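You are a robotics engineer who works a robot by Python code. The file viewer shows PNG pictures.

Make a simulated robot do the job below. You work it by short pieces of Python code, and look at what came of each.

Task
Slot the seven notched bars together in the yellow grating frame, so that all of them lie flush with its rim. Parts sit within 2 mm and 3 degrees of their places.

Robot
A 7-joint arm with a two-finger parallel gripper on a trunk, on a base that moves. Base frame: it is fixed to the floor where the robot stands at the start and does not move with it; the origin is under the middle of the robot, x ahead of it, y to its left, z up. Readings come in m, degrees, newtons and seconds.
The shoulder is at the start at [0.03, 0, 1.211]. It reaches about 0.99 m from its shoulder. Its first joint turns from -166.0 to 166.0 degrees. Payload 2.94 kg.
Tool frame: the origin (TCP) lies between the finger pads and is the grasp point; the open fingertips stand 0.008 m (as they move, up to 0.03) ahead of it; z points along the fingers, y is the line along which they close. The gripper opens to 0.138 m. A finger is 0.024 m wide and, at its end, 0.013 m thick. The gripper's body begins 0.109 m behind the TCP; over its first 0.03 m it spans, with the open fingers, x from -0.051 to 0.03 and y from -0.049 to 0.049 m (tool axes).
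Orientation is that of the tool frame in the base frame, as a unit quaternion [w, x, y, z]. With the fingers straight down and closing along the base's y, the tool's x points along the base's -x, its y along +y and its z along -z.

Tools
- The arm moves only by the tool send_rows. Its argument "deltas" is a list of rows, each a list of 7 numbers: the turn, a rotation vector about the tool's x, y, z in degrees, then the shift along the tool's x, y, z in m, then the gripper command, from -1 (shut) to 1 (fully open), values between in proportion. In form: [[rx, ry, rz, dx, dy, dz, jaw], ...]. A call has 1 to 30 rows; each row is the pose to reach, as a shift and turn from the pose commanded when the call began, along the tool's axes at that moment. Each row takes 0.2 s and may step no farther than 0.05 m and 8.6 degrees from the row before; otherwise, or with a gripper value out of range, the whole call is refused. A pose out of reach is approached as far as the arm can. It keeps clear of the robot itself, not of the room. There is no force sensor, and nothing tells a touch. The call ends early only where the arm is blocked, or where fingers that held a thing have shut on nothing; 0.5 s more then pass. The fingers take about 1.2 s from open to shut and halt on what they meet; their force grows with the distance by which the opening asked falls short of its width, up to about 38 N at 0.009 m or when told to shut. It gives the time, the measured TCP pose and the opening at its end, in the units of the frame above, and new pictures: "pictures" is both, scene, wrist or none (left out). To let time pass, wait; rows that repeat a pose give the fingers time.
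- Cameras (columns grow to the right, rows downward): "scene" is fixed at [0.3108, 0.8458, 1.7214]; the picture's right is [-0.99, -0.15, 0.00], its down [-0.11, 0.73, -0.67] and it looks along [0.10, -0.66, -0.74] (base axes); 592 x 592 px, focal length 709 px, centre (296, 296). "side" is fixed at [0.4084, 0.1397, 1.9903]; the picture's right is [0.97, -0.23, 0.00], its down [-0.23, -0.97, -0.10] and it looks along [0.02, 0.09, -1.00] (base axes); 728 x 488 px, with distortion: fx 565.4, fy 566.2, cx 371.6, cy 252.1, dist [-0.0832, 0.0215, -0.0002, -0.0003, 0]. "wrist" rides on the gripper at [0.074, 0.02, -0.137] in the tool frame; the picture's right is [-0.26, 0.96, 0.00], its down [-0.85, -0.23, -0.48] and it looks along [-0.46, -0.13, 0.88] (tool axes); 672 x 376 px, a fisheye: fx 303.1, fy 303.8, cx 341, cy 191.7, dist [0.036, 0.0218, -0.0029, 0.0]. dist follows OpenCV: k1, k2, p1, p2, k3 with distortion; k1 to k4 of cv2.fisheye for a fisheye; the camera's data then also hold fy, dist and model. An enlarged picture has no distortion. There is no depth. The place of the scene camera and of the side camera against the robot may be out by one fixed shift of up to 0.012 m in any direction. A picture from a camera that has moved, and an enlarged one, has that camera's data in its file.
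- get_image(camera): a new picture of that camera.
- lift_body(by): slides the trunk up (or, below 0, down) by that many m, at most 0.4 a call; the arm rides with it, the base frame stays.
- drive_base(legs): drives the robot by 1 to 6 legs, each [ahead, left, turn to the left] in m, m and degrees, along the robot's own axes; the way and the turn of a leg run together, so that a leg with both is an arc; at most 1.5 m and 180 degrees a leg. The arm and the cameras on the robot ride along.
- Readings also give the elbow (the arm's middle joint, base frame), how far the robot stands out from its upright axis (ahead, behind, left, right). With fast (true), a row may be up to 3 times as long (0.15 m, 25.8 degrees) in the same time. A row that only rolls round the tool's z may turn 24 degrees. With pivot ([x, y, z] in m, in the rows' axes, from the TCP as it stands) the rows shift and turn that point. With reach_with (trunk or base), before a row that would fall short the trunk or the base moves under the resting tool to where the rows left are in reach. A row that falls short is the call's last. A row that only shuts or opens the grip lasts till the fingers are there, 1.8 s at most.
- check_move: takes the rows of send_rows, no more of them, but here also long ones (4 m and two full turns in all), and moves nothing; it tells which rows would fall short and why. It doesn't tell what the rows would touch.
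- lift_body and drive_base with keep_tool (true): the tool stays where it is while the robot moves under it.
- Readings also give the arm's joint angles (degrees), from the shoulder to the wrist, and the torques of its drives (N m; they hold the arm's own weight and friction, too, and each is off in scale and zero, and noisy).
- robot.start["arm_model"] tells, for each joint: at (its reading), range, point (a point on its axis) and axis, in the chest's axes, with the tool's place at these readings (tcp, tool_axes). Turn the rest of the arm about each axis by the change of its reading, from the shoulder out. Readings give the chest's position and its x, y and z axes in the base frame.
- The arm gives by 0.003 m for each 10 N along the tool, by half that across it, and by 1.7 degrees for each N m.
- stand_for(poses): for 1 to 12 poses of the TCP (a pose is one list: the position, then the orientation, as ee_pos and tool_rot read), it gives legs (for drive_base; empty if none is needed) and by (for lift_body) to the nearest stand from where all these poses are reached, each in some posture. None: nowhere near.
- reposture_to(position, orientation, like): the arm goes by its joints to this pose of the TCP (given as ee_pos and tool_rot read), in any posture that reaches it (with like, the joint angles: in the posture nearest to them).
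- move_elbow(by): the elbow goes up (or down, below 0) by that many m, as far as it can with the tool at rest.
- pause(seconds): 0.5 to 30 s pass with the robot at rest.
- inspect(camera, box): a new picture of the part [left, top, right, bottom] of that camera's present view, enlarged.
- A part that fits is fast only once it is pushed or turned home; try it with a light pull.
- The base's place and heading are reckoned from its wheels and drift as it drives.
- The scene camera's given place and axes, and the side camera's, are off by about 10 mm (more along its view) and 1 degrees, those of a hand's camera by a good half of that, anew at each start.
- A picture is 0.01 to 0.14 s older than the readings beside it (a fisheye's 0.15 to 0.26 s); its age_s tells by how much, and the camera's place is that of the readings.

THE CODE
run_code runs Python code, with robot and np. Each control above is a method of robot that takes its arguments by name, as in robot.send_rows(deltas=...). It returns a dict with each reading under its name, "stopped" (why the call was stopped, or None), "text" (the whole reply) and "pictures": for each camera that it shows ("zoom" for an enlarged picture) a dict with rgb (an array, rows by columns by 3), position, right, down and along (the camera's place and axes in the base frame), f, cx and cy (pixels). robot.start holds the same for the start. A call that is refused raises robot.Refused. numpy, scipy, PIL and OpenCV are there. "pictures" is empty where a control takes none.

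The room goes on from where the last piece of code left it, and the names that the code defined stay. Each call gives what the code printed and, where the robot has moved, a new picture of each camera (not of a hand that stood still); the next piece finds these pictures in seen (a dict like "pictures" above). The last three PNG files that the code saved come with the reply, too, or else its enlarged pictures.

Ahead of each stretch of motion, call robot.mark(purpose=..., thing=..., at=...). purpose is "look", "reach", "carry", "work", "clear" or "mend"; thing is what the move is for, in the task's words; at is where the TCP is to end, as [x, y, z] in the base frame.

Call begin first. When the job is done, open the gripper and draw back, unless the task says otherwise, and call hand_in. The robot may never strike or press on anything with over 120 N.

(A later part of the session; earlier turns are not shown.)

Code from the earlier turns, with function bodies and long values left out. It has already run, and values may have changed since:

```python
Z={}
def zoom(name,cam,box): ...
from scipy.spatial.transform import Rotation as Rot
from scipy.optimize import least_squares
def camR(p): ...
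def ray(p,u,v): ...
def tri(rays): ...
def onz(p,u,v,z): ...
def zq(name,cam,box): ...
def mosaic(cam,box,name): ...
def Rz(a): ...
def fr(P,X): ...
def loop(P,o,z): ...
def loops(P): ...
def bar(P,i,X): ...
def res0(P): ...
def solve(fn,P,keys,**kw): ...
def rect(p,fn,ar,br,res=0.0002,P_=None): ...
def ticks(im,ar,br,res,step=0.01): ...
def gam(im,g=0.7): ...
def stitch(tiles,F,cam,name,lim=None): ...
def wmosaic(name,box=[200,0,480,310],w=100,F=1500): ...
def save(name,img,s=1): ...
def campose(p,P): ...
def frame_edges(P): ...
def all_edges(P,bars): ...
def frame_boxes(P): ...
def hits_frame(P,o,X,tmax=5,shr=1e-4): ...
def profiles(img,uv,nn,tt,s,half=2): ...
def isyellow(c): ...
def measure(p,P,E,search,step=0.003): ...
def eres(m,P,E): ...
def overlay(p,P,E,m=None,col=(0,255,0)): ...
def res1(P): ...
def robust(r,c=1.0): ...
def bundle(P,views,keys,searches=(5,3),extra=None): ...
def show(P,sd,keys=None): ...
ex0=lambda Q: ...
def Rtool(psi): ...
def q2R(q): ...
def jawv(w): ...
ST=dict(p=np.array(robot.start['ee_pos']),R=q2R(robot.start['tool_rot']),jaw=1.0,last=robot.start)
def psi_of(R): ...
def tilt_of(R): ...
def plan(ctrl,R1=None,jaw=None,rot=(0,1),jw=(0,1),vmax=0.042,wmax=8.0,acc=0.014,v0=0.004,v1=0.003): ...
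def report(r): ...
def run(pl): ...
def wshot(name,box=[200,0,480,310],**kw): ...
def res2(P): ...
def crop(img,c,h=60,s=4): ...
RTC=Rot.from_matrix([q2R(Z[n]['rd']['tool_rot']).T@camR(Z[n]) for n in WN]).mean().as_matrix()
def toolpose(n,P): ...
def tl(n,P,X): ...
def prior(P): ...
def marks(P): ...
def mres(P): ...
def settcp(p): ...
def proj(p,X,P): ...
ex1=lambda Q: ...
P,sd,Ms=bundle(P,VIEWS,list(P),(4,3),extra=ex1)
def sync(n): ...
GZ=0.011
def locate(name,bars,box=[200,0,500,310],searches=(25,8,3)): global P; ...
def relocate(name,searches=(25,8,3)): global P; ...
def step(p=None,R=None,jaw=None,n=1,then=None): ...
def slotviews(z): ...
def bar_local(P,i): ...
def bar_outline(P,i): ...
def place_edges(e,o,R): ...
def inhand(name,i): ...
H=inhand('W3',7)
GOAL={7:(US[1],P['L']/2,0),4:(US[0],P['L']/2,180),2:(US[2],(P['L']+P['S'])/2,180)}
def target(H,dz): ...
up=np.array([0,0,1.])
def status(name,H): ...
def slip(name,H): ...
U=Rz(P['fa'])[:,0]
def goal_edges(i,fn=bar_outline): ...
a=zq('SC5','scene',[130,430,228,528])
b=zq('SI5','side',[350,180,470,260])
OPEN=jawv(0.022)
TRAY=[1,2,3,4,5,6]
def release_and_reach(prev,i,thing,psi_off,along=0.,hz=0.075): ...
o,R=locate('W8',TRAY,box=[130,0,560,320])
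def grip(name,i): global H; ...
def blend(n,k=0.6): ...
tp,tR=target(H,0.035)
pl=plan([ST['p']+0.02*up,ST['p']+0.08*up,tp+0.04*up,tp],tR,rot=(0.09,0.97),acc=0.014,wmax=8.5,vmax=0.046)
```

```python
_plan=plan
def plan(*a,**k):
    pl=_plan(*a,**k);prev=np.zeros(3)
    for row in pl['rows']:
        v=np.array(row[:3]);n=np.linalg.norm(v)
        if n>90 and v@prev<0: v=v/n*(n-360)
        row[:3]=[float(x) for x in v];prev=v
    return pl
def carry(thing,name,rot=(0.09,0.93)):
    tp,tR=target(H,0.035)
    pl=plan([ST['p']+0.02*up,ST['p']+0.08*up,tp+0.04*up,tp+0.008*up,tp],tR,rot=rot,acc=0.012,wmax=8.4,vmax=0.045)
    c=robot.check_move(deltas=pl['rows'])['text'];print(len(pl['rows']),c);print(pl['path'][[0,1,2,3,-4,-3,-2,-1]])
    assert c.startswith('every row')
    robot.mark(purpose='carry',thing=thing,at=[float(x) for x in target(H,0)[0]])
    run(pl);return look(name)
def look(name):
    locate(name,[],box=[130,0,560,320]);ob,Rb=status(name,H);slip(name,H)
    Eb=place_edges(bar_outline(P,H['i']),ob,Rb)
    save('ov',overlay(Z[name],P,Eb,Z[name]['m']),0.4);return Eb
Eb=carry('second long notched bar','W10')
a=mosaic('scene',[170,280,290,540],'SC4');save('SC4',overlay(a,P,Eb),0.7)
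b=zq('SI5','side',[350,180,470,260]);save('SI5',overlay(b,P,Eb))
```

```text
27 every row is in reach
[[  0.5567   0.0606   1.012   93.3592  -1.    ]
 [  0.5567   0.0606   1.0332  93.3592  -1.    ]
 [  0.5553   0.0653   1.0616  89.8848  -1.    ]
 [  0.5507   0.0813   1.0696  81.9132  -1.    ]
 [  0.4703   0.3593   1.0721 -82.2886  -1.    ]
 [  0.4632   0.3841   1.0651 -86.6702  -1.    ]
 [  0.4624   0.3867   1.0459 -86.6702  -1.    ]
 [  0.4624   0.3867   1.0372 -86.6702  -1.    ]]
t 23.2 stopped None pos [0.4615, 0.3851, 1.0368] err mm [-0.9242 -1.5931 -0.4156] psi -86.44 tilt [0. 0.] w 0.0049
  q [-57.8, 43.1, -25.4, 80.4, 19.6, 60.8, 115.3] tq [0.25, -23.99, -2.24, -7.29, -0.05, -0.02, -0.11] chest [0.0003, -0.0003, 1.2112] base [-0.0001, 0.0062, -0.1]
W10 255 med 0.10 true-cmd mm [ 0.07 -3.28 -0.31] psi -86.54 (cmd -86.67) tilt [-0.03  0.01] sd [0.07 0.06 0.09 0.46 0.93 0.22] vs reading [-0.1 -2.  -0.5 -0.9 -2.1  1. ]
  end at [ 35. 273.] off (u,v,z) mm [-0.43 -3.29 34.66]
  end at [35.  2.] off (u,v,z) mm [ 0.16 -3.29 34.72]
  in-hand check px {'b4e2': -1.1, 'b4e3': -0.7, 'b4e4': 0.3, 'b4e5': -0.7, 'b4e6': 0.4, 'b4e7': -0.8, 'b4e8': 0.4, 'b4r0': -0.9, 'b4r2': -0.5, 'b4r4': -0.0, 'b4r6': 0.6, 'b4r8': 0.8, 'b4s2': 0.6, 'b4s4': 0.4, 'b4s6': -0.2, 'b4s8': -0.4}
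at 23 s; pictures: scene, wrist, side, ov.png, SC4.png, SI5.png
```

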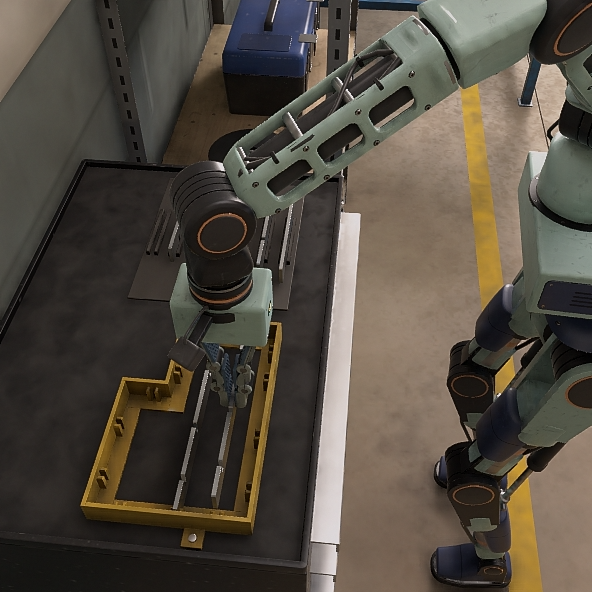

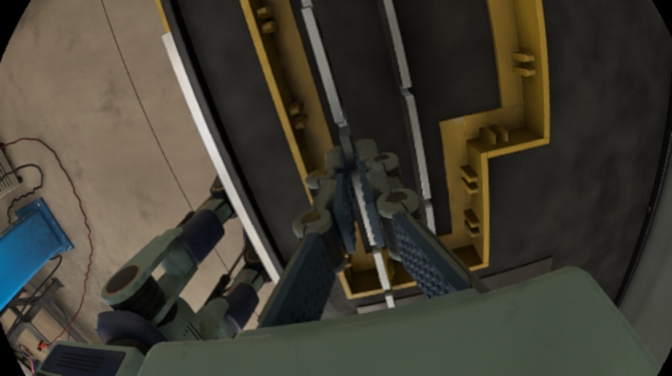

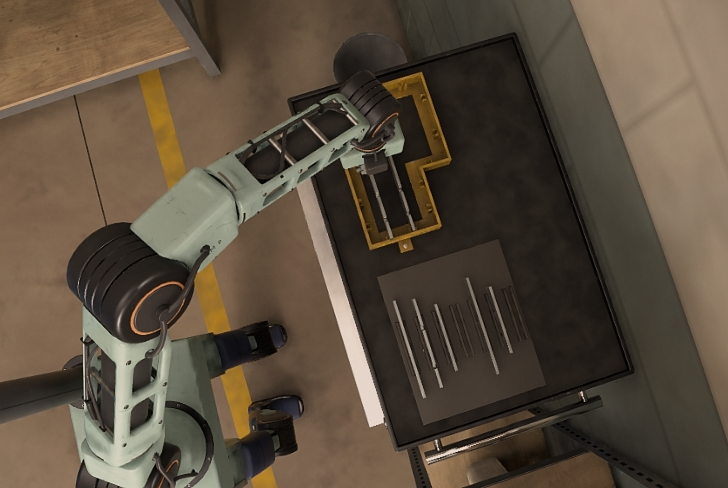

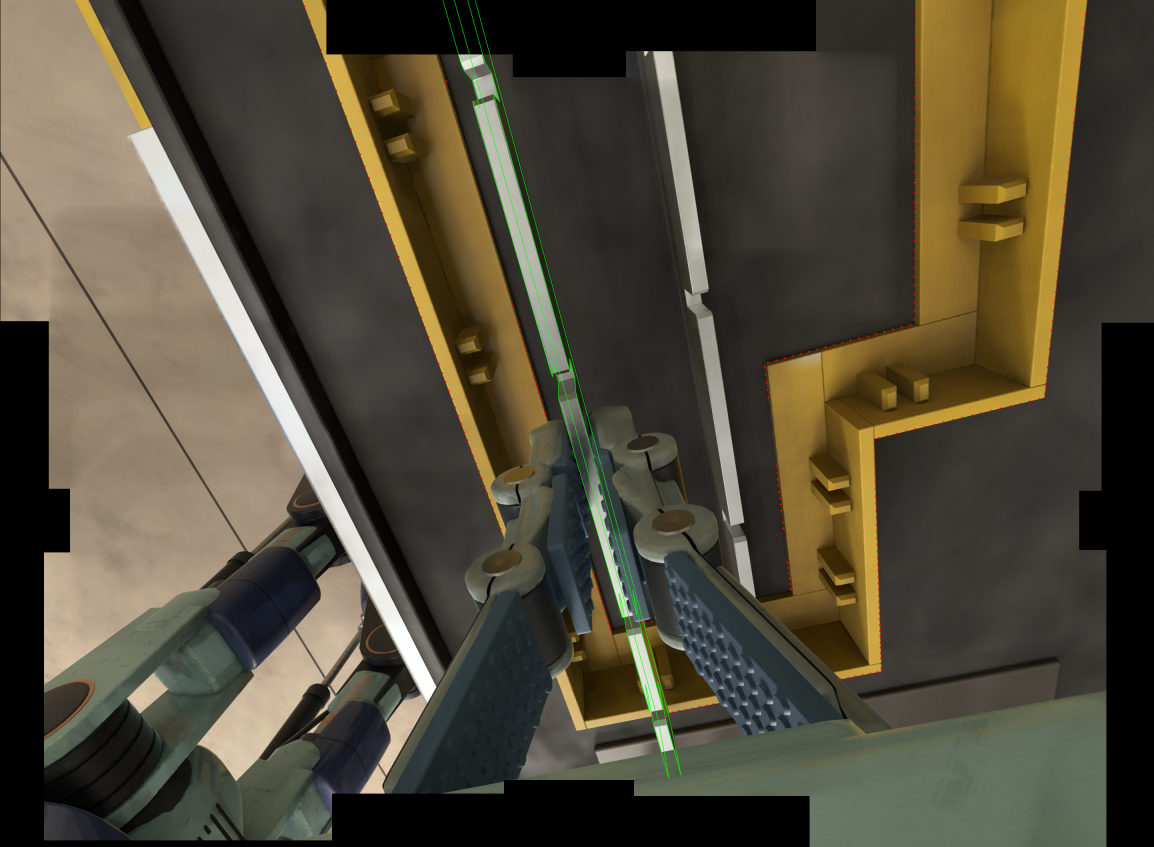

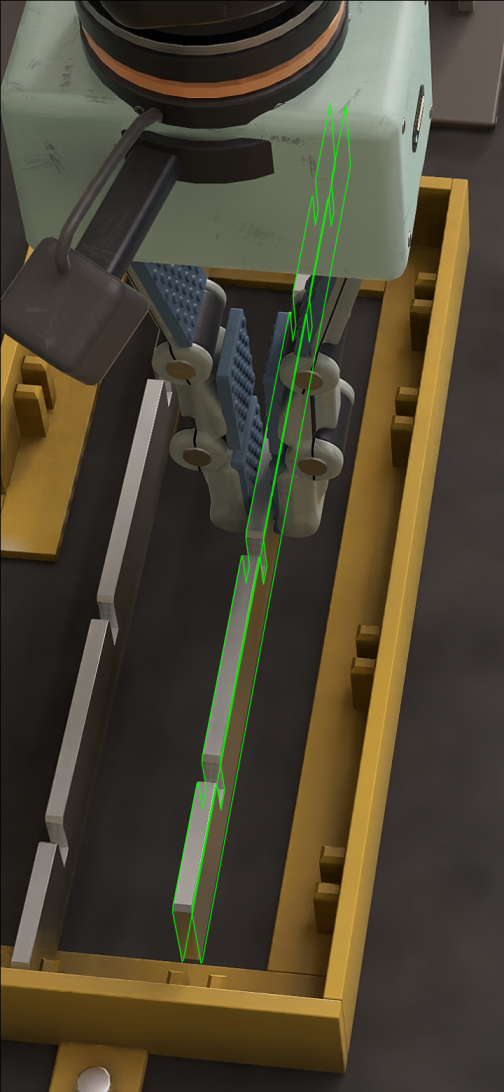

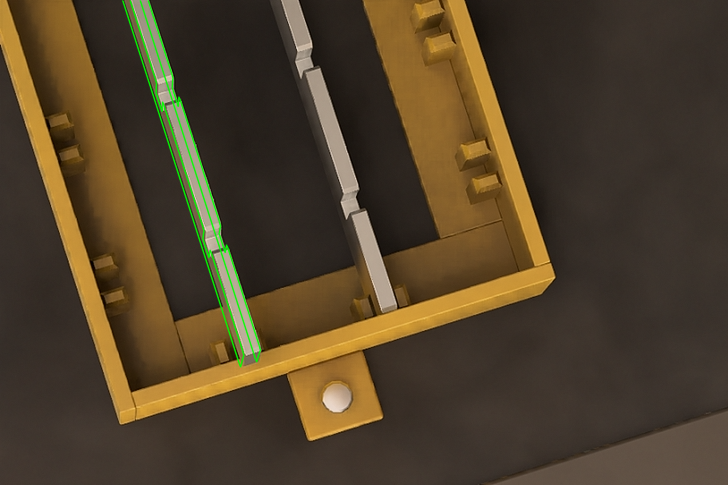

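```python
def shift_tool(d,name):
    global H
    o,R=toolpose(name,P);dc=RTC.T@(-d)
    for k,a,b in zip('xyz',dc,R@d): P['wrist'+k]+=a;P[name+k]+=b
    H['o']=H['o']-d
shift_tool(np.array([0.0016,0,0]),'W10');relocate('W10',(3,));status('W10',H)
def lower(dzs):
    p0,Ra=ST['p'],ST['R'];rows=[]
    for dz in dzs:
        p,R=target(H,dz);rows.append([float(x) for x in np.r_[np.degrees(Rot.from_matrix(Ra.T@R).as_rotvec()),Ra.T@(p-p0),-1]])
    return run(dict(rows=rows,p=p,R=R,jaw=-1))
sync('W10')
lower([0.033,0.030,0.026,0.022,0.018,0.014])
Eb=look('W11')
```

```text
W10 245 med 0.10 true-cmd mm [-0.03 -1.68 -0.3 ] psi -86.54 (cmd -86.67) tilt [-0.03  0.01] sd [0.07 0.06 0.09 0.46 0.93 0.22] vs reading [-0.2 -0.4 -0.5 -0.9 -2.   1. ]
  end at [ 35. 273.] off (u,v,z) mm [-0.43 -3.29 34.67]
  end at [35.  2.] off (u,v,z) mm [ 0.16 -3.29 34.73]
t 24.6 stopped None pos [0.4614, 0.3887, 1.0165] err mm [-0.9313  0.4096  0.2848] psi -86.60 tilt [0.08 0.08] w 0.0049
  q [-57.7, 45.0, -24.7, 80.5, 20.3, 58.9, 115.4] tq [-1.11, -23.74, -1.76, -8.1, 0.31, -0.34, -0.05] chest [0.0004, -0.0005, 1.2112] base [-0.0001, 0.0062, -0.1]
W11 244 med 0.11 true-cmd mm [-0.31  0.65  3.88] psi -86.55 (cmd -86.67) tilt [ 0.04 -0.02] sd [0.06 0.06 0.09 0.46 0.92 0.23] vs reading [ 0.8 -0.4  4.4  0.9 -1.9  1. ]
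  end at [ 35. 273.] off (u,v,z) mm [-0.55  0.71 18.01]
  end at [35.  2.] off (u,v,z) mm [ 0.03  0.71 17.75]
  in-hand check px {'b4e2': -1.1, 'b4e3': -0.6, 'b4e4': 0.2, 'b4e5': -0.6, 'b4e6': 0.4, 'b4e7': -0.8, 'b4e8': 0.4, 'b4r0': -0.4, 'b4r2': -0.2, 'b4r4': -0.0, 'b4r6': 0.3, 'b4r8': 0.4, 'b4s2': 0.4, 'b4s4': 0.1, 'b4s6': -0.1, 'b4s8': 0.1}
at 25 s; pictures: scene, wrist, side, ov.png
```

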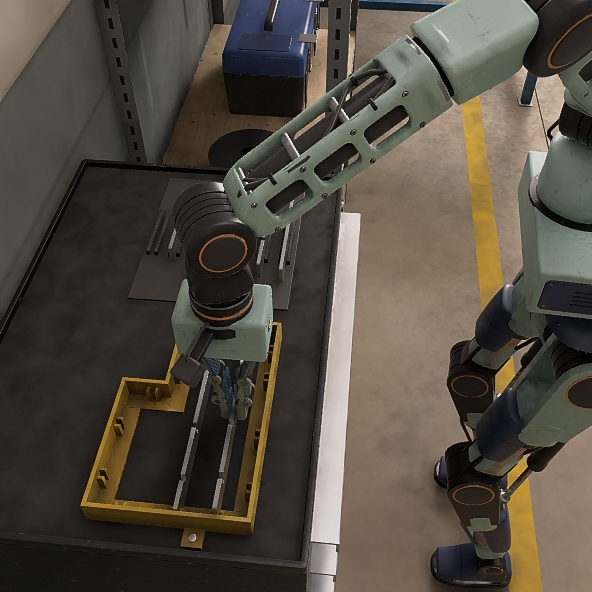

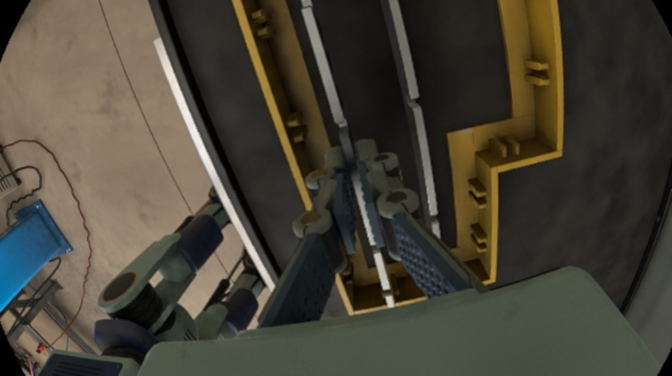

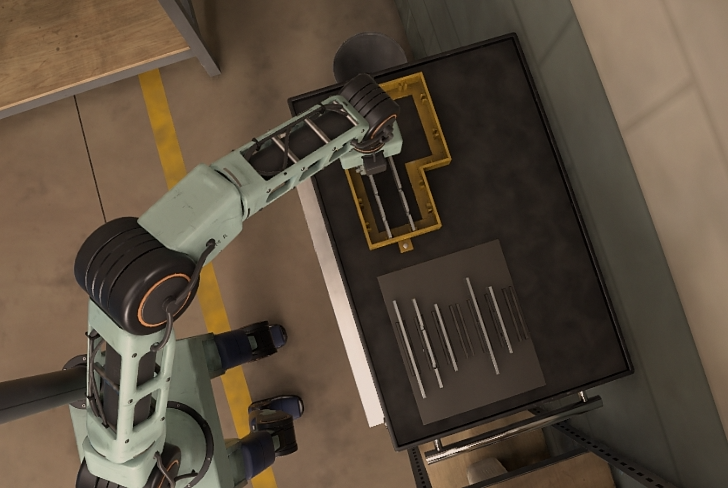

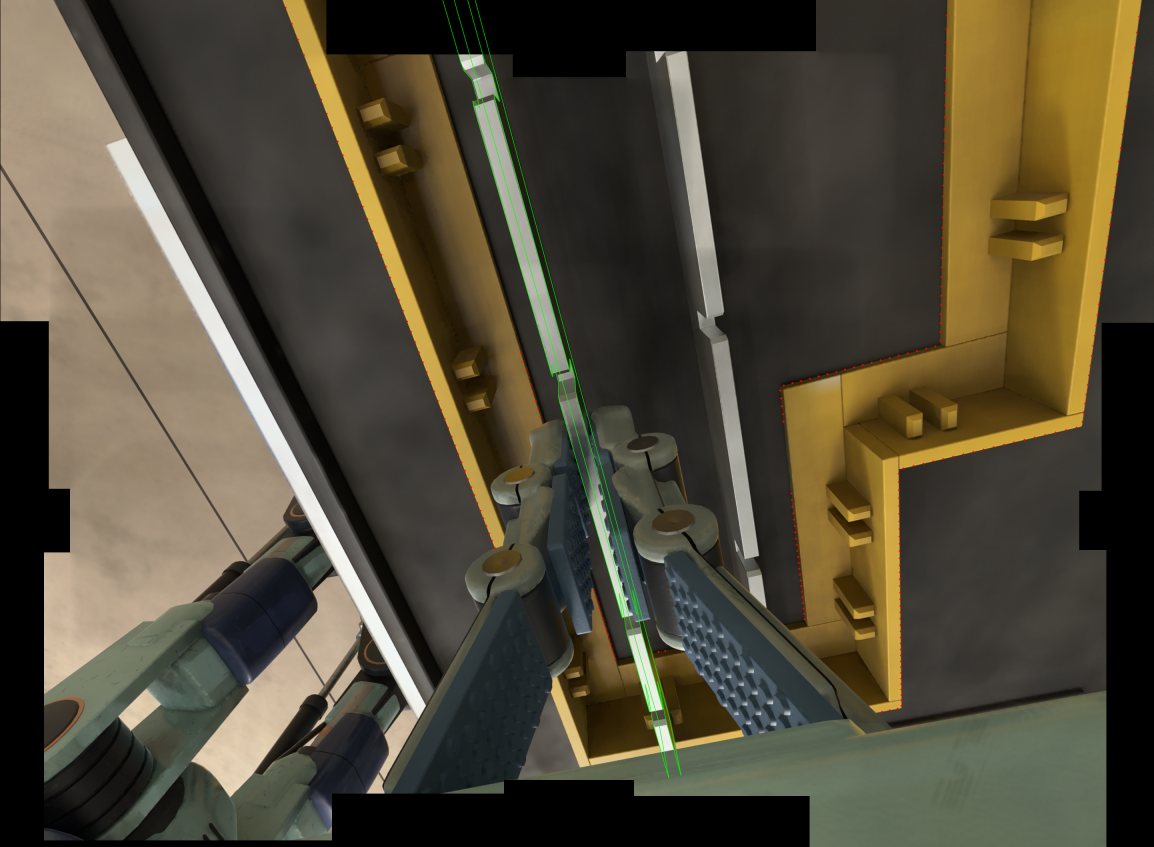

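```python
def syncxy(n,k=1.0):
    o,R=toolpose(n,P);ST['p']=ST['p']+k*(o-ST['p'])*[1,1,0]
syncxy('W11')
robot.mark(purpose='work',thing='second long notched bar',at=[float(x) for x in target(H,0)[0]])
lower([0.009,0.004,0.0005,-0.002])
Eb=look('W12')
```

```text
t 25.6 stopped None pos [0.4612, 0.389, 1.002] err mm [-1.1313  0.7096  1.7848] psi -86.60 tilt [0. 0.] w 0.0049
  q [-57.4, 46.2, -24.3, 81.0, 20.7, 57.3, 115.1] tq [0.06, -21.8, -1.85, -6.79, 0.06, -0.51, -0.09] chest [0.0001, -0.0005, 1.2113] base [-0.0001, 0.0062, -0.1]
W12 179 med 0.08 true-cmd mm [0.   0.71 4.23] psi -86.61 (cmd -86.67) tilt [-0.01  0.01] sd [0.06 0.06 0.1  0.64 1.14 0.26] vs reading [-0.1 -0.  -0.   0.6 -1.   1.1]
  end at [ 35. 273.] off (u,v,z) mm [-0.1   0.71  2.24]
  end at [35.  2.] off (u,v,z) mm [0.18 0.71 2.23]
  in-hand check px {'b4e2': -1.1, 'b4e3': -0.7, 'b4e4': 0.3, 'b4e5': -0.6, 'b4e6': 0.4, 'b4e7': -0.8, 'b4e8': 0.3, 'b4r0': 0.7, 'b4r2': 0.4, 'b4r4': -0.2, 'b4r6': -0.1, 'b4r8': -0.3, 'b4s2': -0.3, 'b4s4': 0.2, 'b4s6': 0.3, 'b4s8': 0.7}
at 26 s; pictures: scene, wrist, side, ov.png
```

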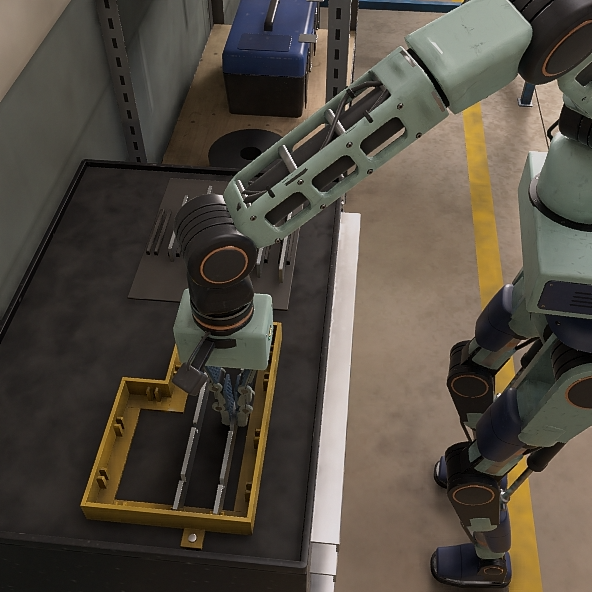

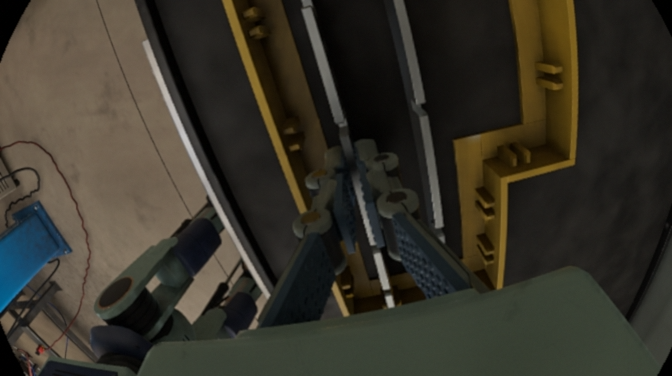

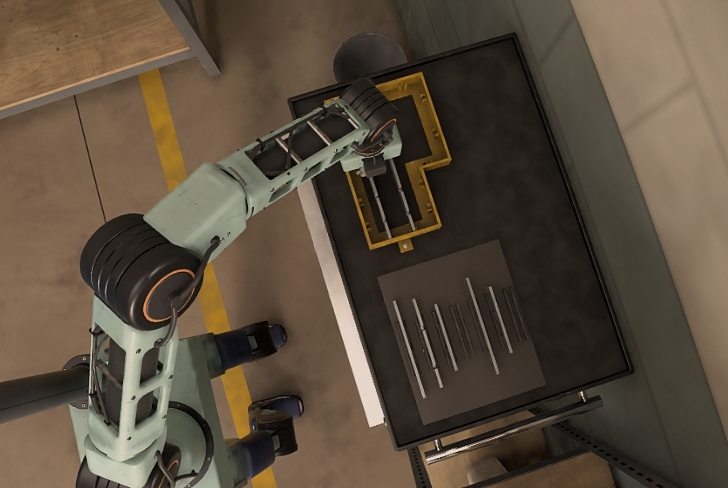

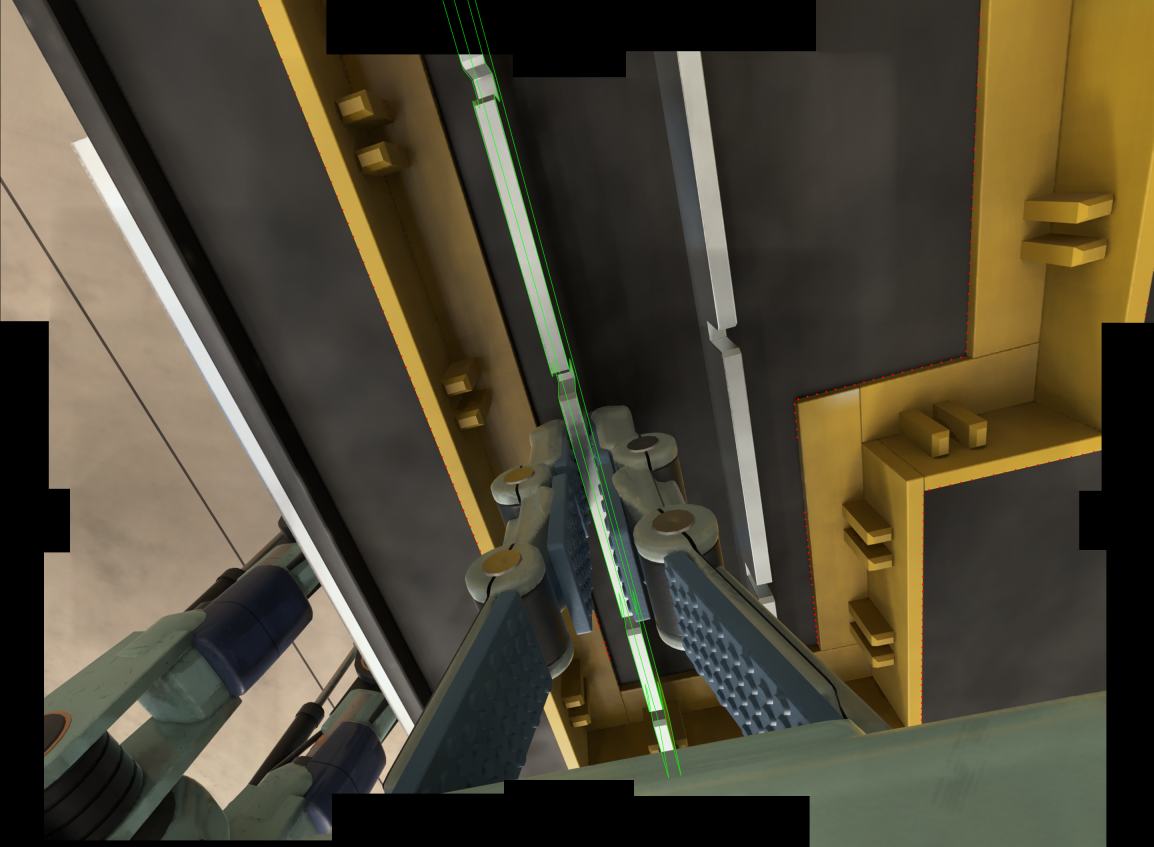

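```python
def fixedshots():
    a=mosaic('scene',[75,305,292,540],'SCn');b=mosaic('side',[318,65,458,255],'SIn');a['name']='SCn';b['name']='SIn'
    print('ages',[robot.get_image(camera=c)['pictures'][c]['age_s'] for c in('scene','side','wrist')])
def fitplaced(i,v0=None,views=('SCn','SIn'),se=(8,4,2.5)):
    u,v,a=GOAL[i];e=bar_local(P,i);RF=Rz(P['fa']);l=P[f'b{i}l']/2
    pose=lambda x:(np.array([u,v,0])+x[:3],Rz(np.radians(a)+x[3])@Rot.from_rotvec([x[4],0,0]).as_matrix())
    Ew=lambda x:place_edges(e,fr(P,pose(x)[0])[0],RF@pose(x)[1])
    x=np.zeros(5) if v0 is None else np.array(v0,float)
    for s in se:
        ms=[measure(Z[n],P,Ew(x),s,0.002) for n in views]
        so=least_squares(lambda x:np.concatenate([robust(eres(m,P,Ew(x))) for m in ms]+[x/0.01]),x,x_scale=1e-3);x=so.x
    o,R=pose(x);sd=np.sqrt(np.diag(np.linalg.inv(so.jac.T@so.jac)))
    print('bar',i,'n',[len(m['t']) for m in ms],'med %.2f'%np.median(np.abs(so.fun)),'off mm',(x[:3]*1000).round(2),'yaw,pitch deg',np.degrees(x[3:]).round(2),'end z',[round(float((o+R@[0,s*l,0])[2]*1000),2) for s in(-1,1)],'sd',(sd*1000).round(2))
    return x
fixedshots();fitplaced(7);fitplaced(4,[0,0.0007,0.001,0,0])
save('SI5',Z['SIn']['rgb'])
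```

```text
ages [0.093, 0.128, 0.231]
bar 7 n [159, 132] med 0.15 off mm [ 0.2  -0.01  0.34] yaw,pitch deg [0.04 0.13] end z [0.04, 0.64] sd [0.04 0.11 0.19 0.5  2.57]
bar 4 n [120, 122] med 0.18 off mm [0.1  0.55 0.4 ] yaw,pitch deg [ 0.03 -0.1 ] end z [0.63, 0.17] sd [0.03 0.12 0.27 0.38 2.96]
at 26 s; pictures: SI5.png
```

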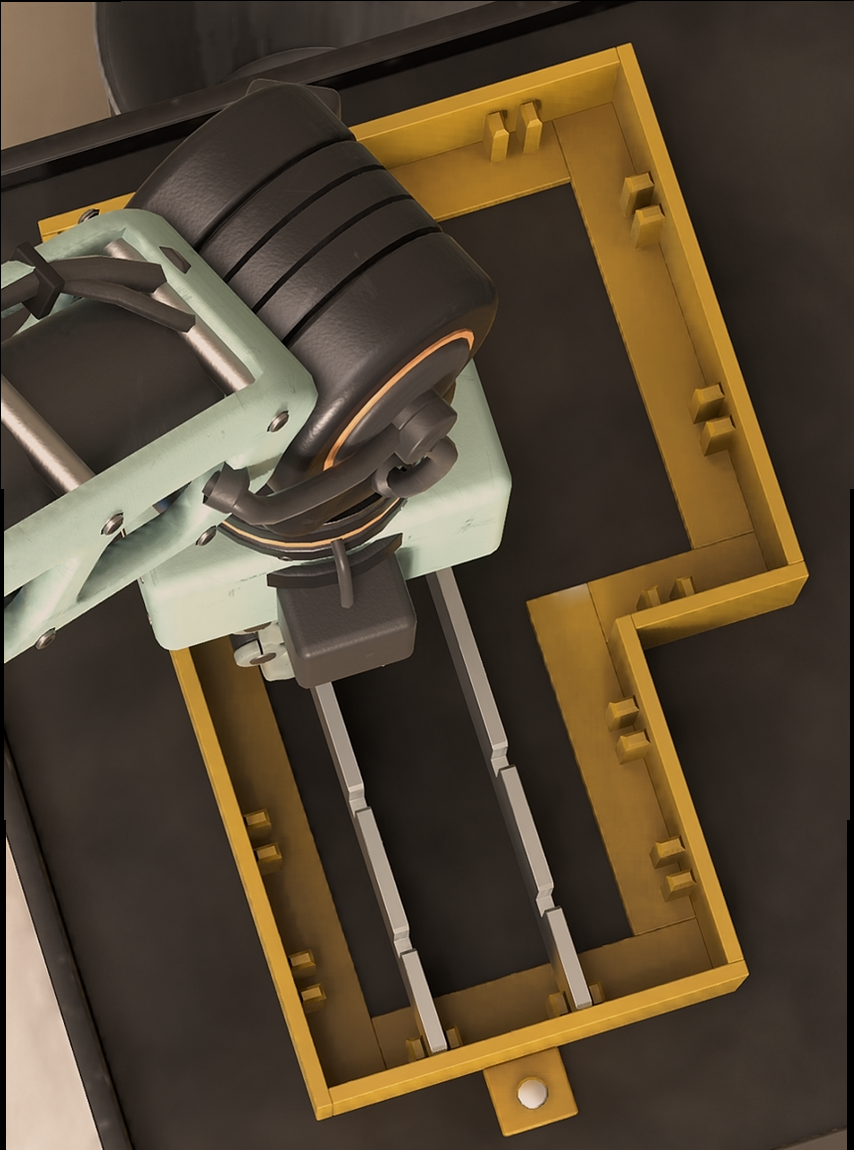

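```python
syncxy('W12',0.7)
g=release_and_reach('second long notched bar',2,'short lengthwise notched bar',-90)
def pregrip(name,i):
    o,R=locate(name,TRAY,box=[130,0,560,320])
    print('bar in tool mm',(R.T@(bar(P,i,[0,0,0])[0]-o)*1000).round(2))
    save('ov',overlay(Z[name],P,{},Z[name]['m']),0.4)
pregrip('W13',2)
fixedshots();fitplaced(7);fitplaced(4)
```

```text
t 26.4 stopped None pos [0.4611, 0.3887, 1.0] err mm [-1.2329 -0.0853 -0.2152] psi -86.60 tilt [0. 0.] w 0.0222
  q [-57.4, 46.4, -24.3, 81.1, 20.8, 57.0, 115.1] tq [0.35, -22.65, -2.01, -6.01, -0.01, -0.13, -0.1] chest [0.0001, -0.0004, 1.2112] base [-0.0001, 0.0062, -0.1]
[[  0.4623   0.3888   1.0084 -86.6702  -0.6812]
 [  0.4623   0.3888   1.0254 -86.6702  -0.6812]
 [  0.4624   0.3881   1.0512 -86.6701  -0.6812]
 [  0.4648   0.3581   1.0665 -86.6664  -0.6812]
 [  0.4679   0.3191   1.0723 -86.6592  -0.6812]
 [  0.471    0.2798   1.075  -86.652   -0.6812]
 [  0.4741   0.2405   1.0762 -86.6448  -0.6812]
 [  0.4773   0.2011   1.0764 -86.6376  -0.6812]
 [  0.4804   0.1617   1.0757 -86.6305  -0.6812]
 [  0.4835   0.1224   1.0733 -86.6233  -0.6812]
 [  0.4866   0.0836   1.0676 -86.6165  -0.6812]
 [  0.4888   0.0563   1.0509 -86.6147  -0.6812]
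 [  0.4888   0.0563   1.0259 -86.6147  -0.6812]
 [  0.4888   0.0563   1.0098 -86.6147  -0.6812]
 [  0.4888   0.0563   1.0026 -86.6147  -0.6812]]
t 30.0 stopped None pos [0.4876, 0.0567, 1.0031] err mm [-1.1662  0.3865  0.5291] psi -86.60 tilt [0. 0.] w 0.0222
  q [-30.5, 31.4, -29.5, 109.4, 21.4, 44.6, 75.7] tq [-0.1, -16.22, -1.59, -5.22, 0.08, -0.19, -0.07] chest [0.0001, -0.0005, 1.2112] base [-0.0001, 0.0062, -0.1]
W13 416 med 0.30 true-cmd mm [ 0.73 -1.12  0.25] psi -86.59 (cmd -86.61) tilt [0.01 0.07] sd [0.01 0.03 0.04 0.33 0.36 0.16] vs reading [ 0.9  0.1 -0.4  0.6  0.5  1.7]
bar in tool mm [ 1.15 -0.65 11.25]
ages [0.082, 0.116, 0.22]
bar 7 n [254, 248] med 0.16 off mm [ 0.23 -0.11  0.19] yaw,pitch deg [0.01 0.04] end z [0.09, 0.29] sd [0.02 0.06 0.11 0.23 0.91]
bar 4 n [254, 243] med 0.16 off mm [0.37 0.43 0.15] yaw,pitch deg [ 0.01 -0.07] end z [0.32, -0.02] sd [0.02 0.07 0.12 0.2  0.91]
at 30 s; pictures: scene, wrist, side, ov.png
```

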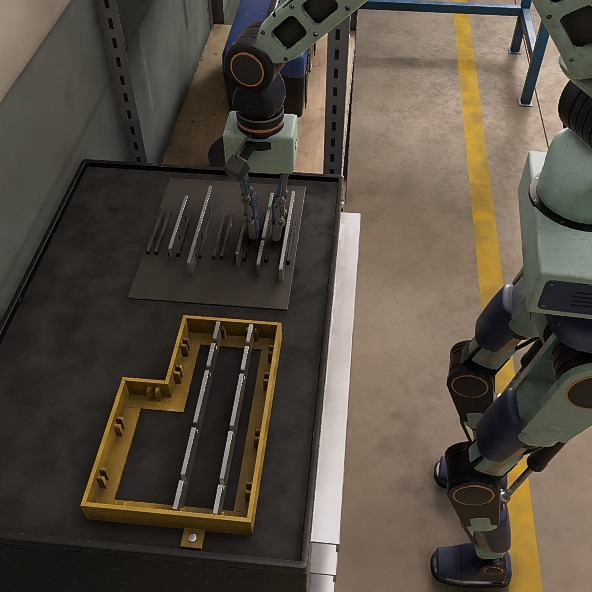

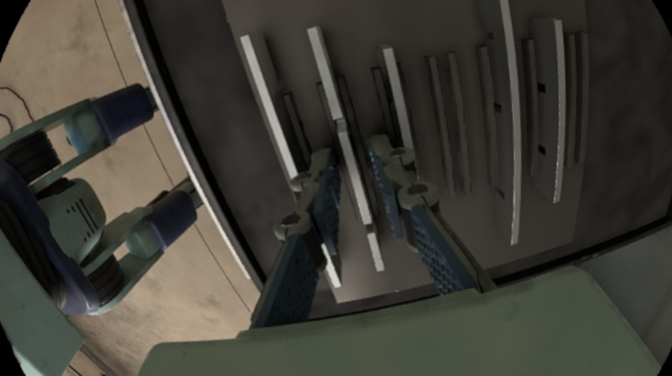

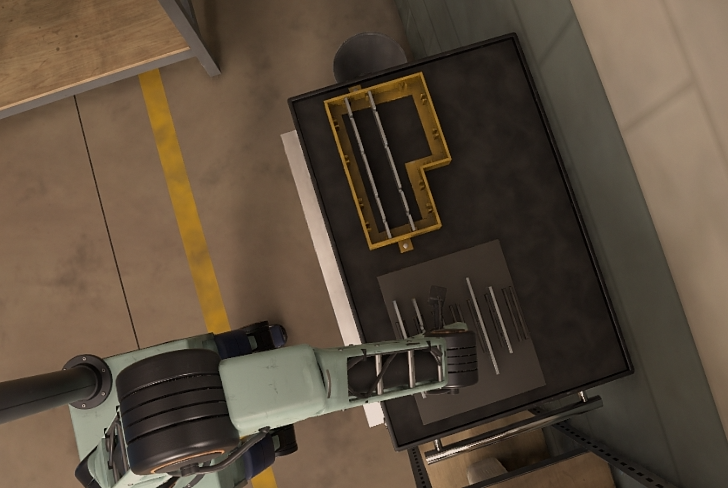

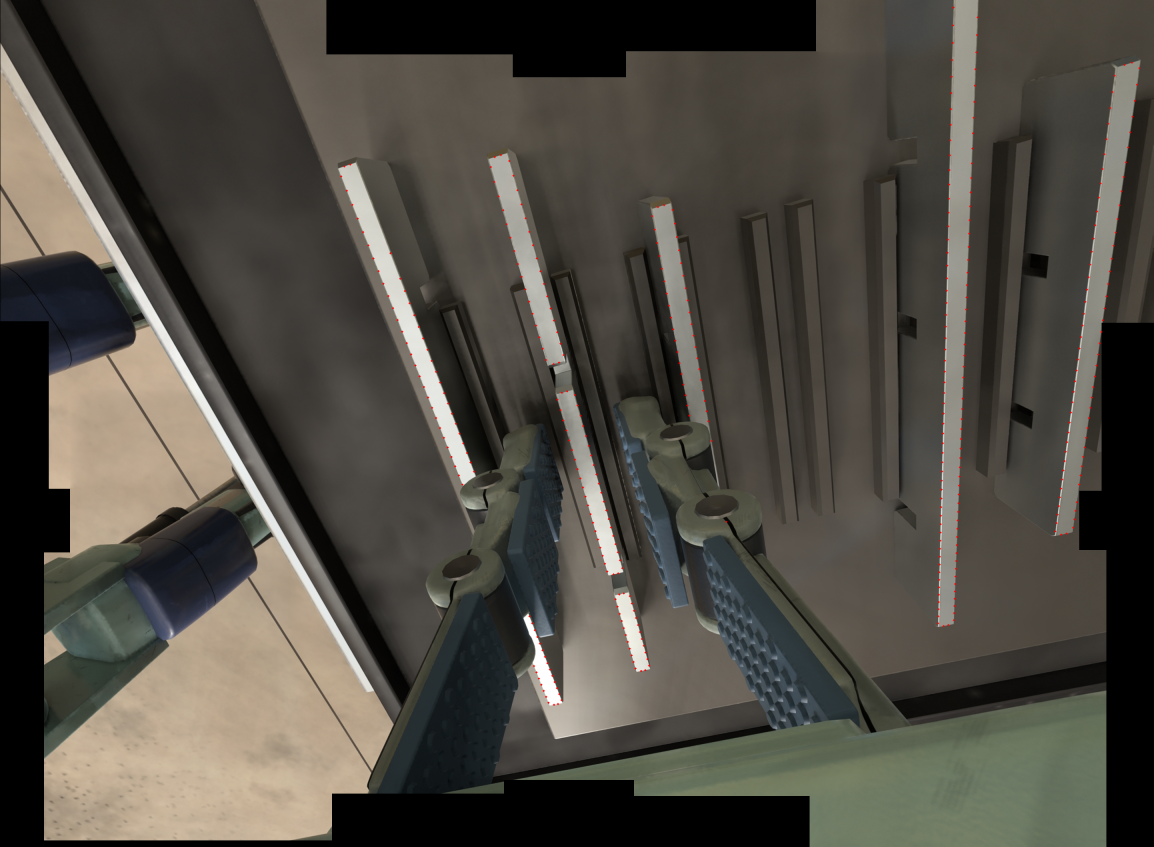

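```python
grip('W14',2)
assert 0.003<ST['last']['width']<0.006 and abs(H['o'][1])<0.001
blend('W14')
Eb=carry('short lengthwise notched bar','W15')
a=mosaic('scene',[75,370,195,530],'SC4');save('SC4',overlay(a,P,Eb),0.8)
```

```text
t 30.8 stopped None pos [0.4882, 0.055, 1.0029] err mm [-0.5662 -1.3135  0.3291] psi -86.60 tilt [0. 0.] w 0.005
  q [-30.6, 31.4, -29.5, 109.4, 21.5, 44.6, 75.8] tq [0.65, -16.74, -1.75, -5.64, 0.01, -0.12, -0.13] chest [0.0001, -0.0004, 1.2112] base [-0.0001, 0.0062, -0.1]
W14 333 med 0.30 true-cmd mm [ 0.57 -0.18  0.26] psi -86.56 (cmd -86.61) tilt [0.1  0.02] sd [0.02 0.04 0.04 0.41 0.35 0.23] vs reading [ 0.8  0.5 -0.3  1.8 -0.3  2.4]
in hand 112 med 0.27 corr [ 0.22 -1.04 -0.09] pos [ 0.11  0.22 11.26] axis [ 1.     -0.001   0.0017] [('b2e0', np.float64(-0.4)), ('b2e0', np.float64(-0.3)), ('b2e1', np.float64(-0.3)), ('b2e2', np.float64(-0.2)), ('b2e3', np.float64(0.1)), ('b2e3', np.float64(0.1)), ('b2e4', np.float64(-0.5)), ('b2e4', np.float64(-0.4)), ('b2e5', np.float64(-2.0)), ('b2e5', np.float64(-2.0))]
27 every row is in reach
[[  0.4891   0.0562   1.0126 -86.5825  -1.    ]
 [  0.4891   0.0562   1.0342 -86.5825  -1.    ]
 [  0.4908   0.0645   1.0637 -84.2607  -1.    ]
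 [  0.4953   0.0866   1.0713 -76.1641  -1.    ]
 [  0.5621   0.416    1.0726  89.9029  -1.    ]
 [  0.5681   0.4453   1.0658  93.3308  -1.    ]
 [  0.5687   0.4487   1.0467  93.3308  -1.    ]
 [  0.5687   0.4487   1.0378  93.3308  -1.    ]]
t 36.7 stopped None pos [0.5683, 0.4497, 1.0376] err mm [-0.4413  1.0488 -0.2007] psi 93.24 tilt [ 0.09 -0.24] w 0.005
  q [-37.7, 68.4, 9.0, 27.6, -8.3, 84.1, -51.3] tq [-0.12, -28.48, 0.43, -8.03, -0.04, 0.05, -0.06] chest [0.0013, -0.0004, 1.21] base [-0.0001, 0.0062, -0.1]
W15 188 med 0.19 true-cmd mm [-0.85 -1.45  0.79] psi 93.27 (cmd 93.33) tilt [-0.03 -0.13] sd [0.09 0.03 0.1  0.4  1.   0.22] vs reading [-0.2 -1.4 -0.6 -3.3  2.3  2.2]
  end at [145. 273.] off (u,v,z) mm [-0.75 -1.35 35.88]
  end at [145. 112.] off (u,v,z) mm [-0.93 -1.35 35.7 ]
  in-hand check px {'b2e0': -0.2, 'b2e1': -0.3, 'b2e2': -0.1, 'b2e4': -0.4, 'b2e5': -1.9, 'b2r0': 0.5, 'b2r2': 0.0, 'b2r4': 0.4, 'b2s0': 0.5, 'b2s2': -0.4, 'b2s4': -0.1}
at 37 s; pictures: scene, wrist, side, ov.png, SC4.png
```

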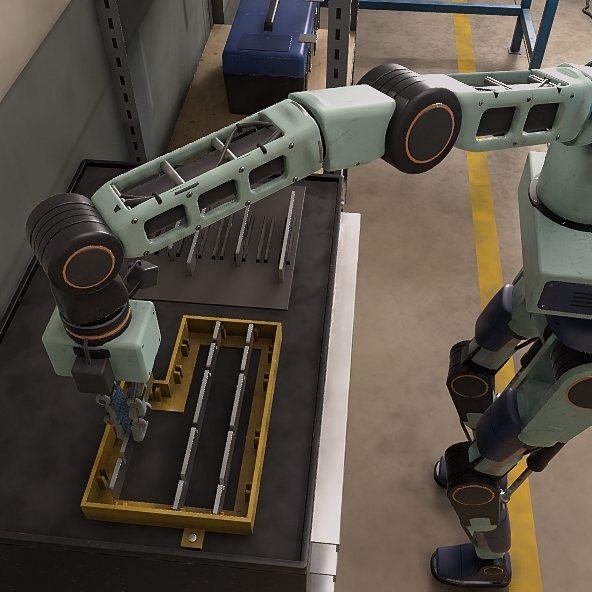

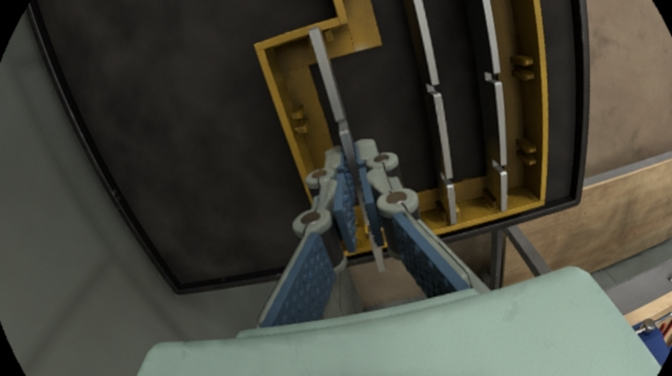

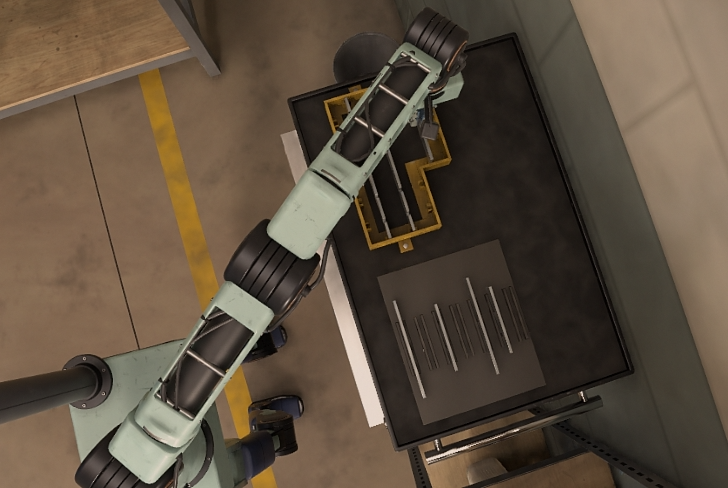

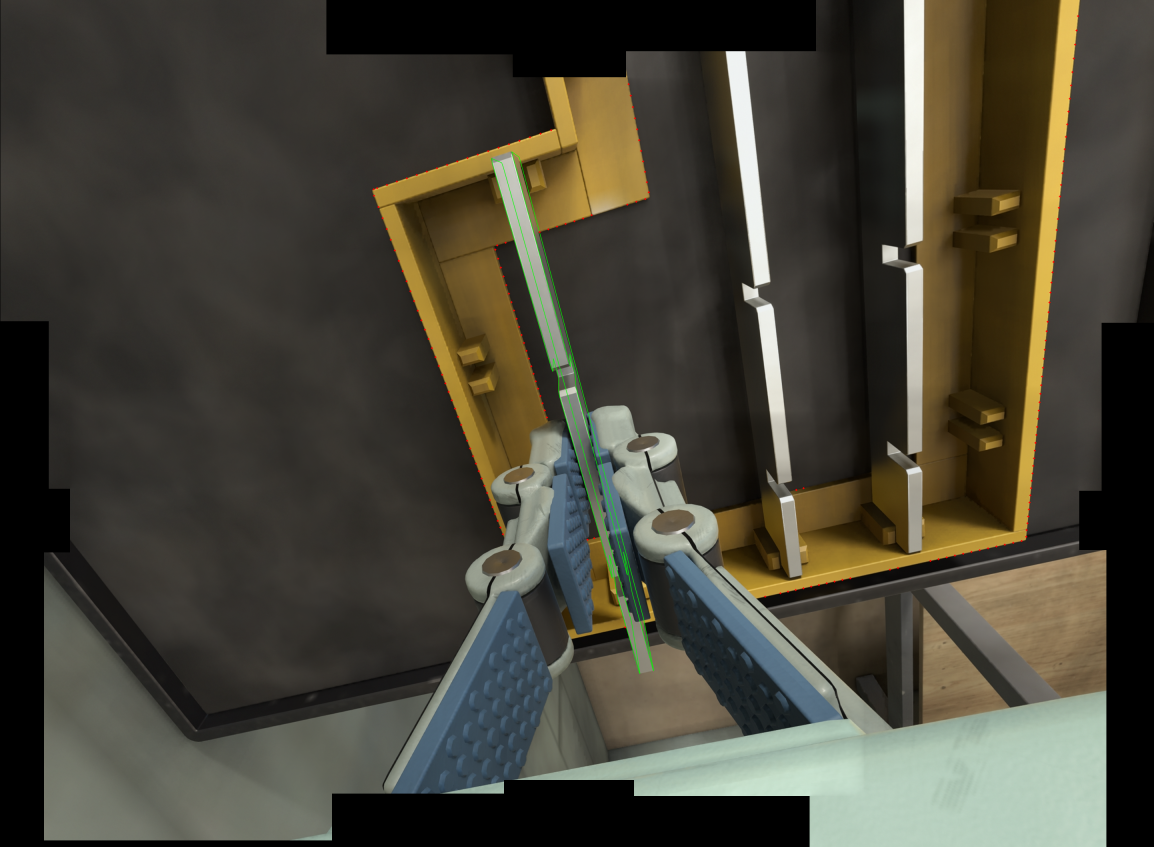

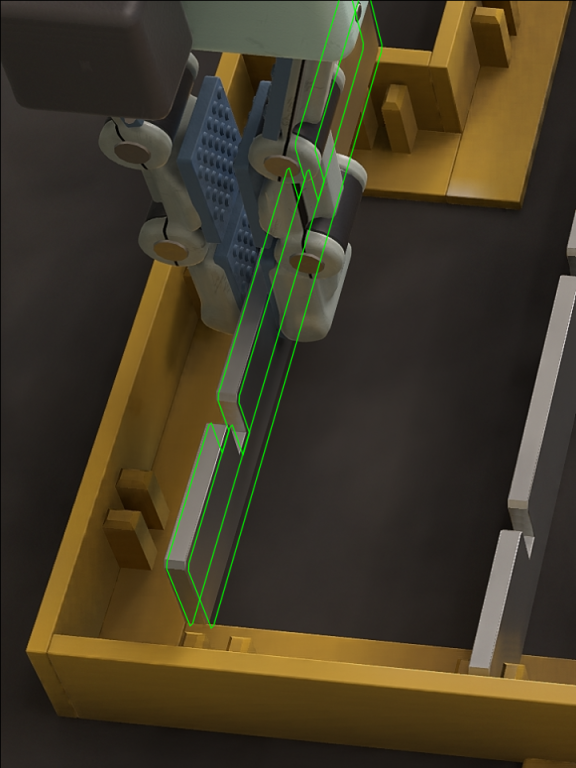

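```python
fixedshots();x=fitplaced(2,[-0.00084,-0.00135,0.0355,0,0])
p,R=target(H,-0.002);print(robot.check_move(deltas=step(p,R)['rows'])['text'])
syncxy('W15',0.8)
lower([0.033,0.030,0.026,0.021,0.016,0.013])
Eb=look('W16')
```

```text
ages [0.088, 0.123, 0.227]
bar 2 n [70, 57] med 0.17 off mm [-0.53 -1.31 36.36] yaw,pitch deg [-0.07 -0.36] end z [36.87, 35.85] sd [0.11 0.27 0.38 1.69 5.5 ]
every row is in reach
t 38.2 stopped None pos [0.5675, 0.4507, 1.0154] err mm [-1.2413  2.0488 -0.4007] psi 93.24 tilt [0.16 0.  ] w 0.005
  q [-37.7, 69.9, 9.0, 28.2, -8.3, 82.1, -51.4] tq [1.15, -29.53, -0.16, -8.28, -0.41, -0.6, -0.03] chest [0.001, -0.0004, 1.21] base [-0.0001, 0.0062, -0.1]
W16 182 med 0.22 true-cmd mm [ 0.06 -0.13  2.49] psi 93.35 (cmd 93.33) tilt [ 0.12 -0.05] sd [0.07 0.03 0.1  0.35 0.97 0.2 ] vs reading [-0.7 -1.9  2.7 -0.7 -0.8  2.9]
  end at [145. 273.] off (u,v,z) mm [ 0.06  0.02 15.79]
  end at [145. 112.] off (u,v,z) mm [ 0.13  0.02 15.19]
  in-hand check px {'b2e0': -0.7, 'b2e1': -0.2, 'b2e2': -0.2, 'b2e4': -0.2, 'b2e5': -2.1, 'b2r0': -0.5, 'b2r2': 1.0, 'b2r4': 1.7, 'b2s0': -0.5, 'b2s2': -1.2, 'b2s4': -1.5}
at 38 s; pictures: scene, wrist, side, ov.png
```

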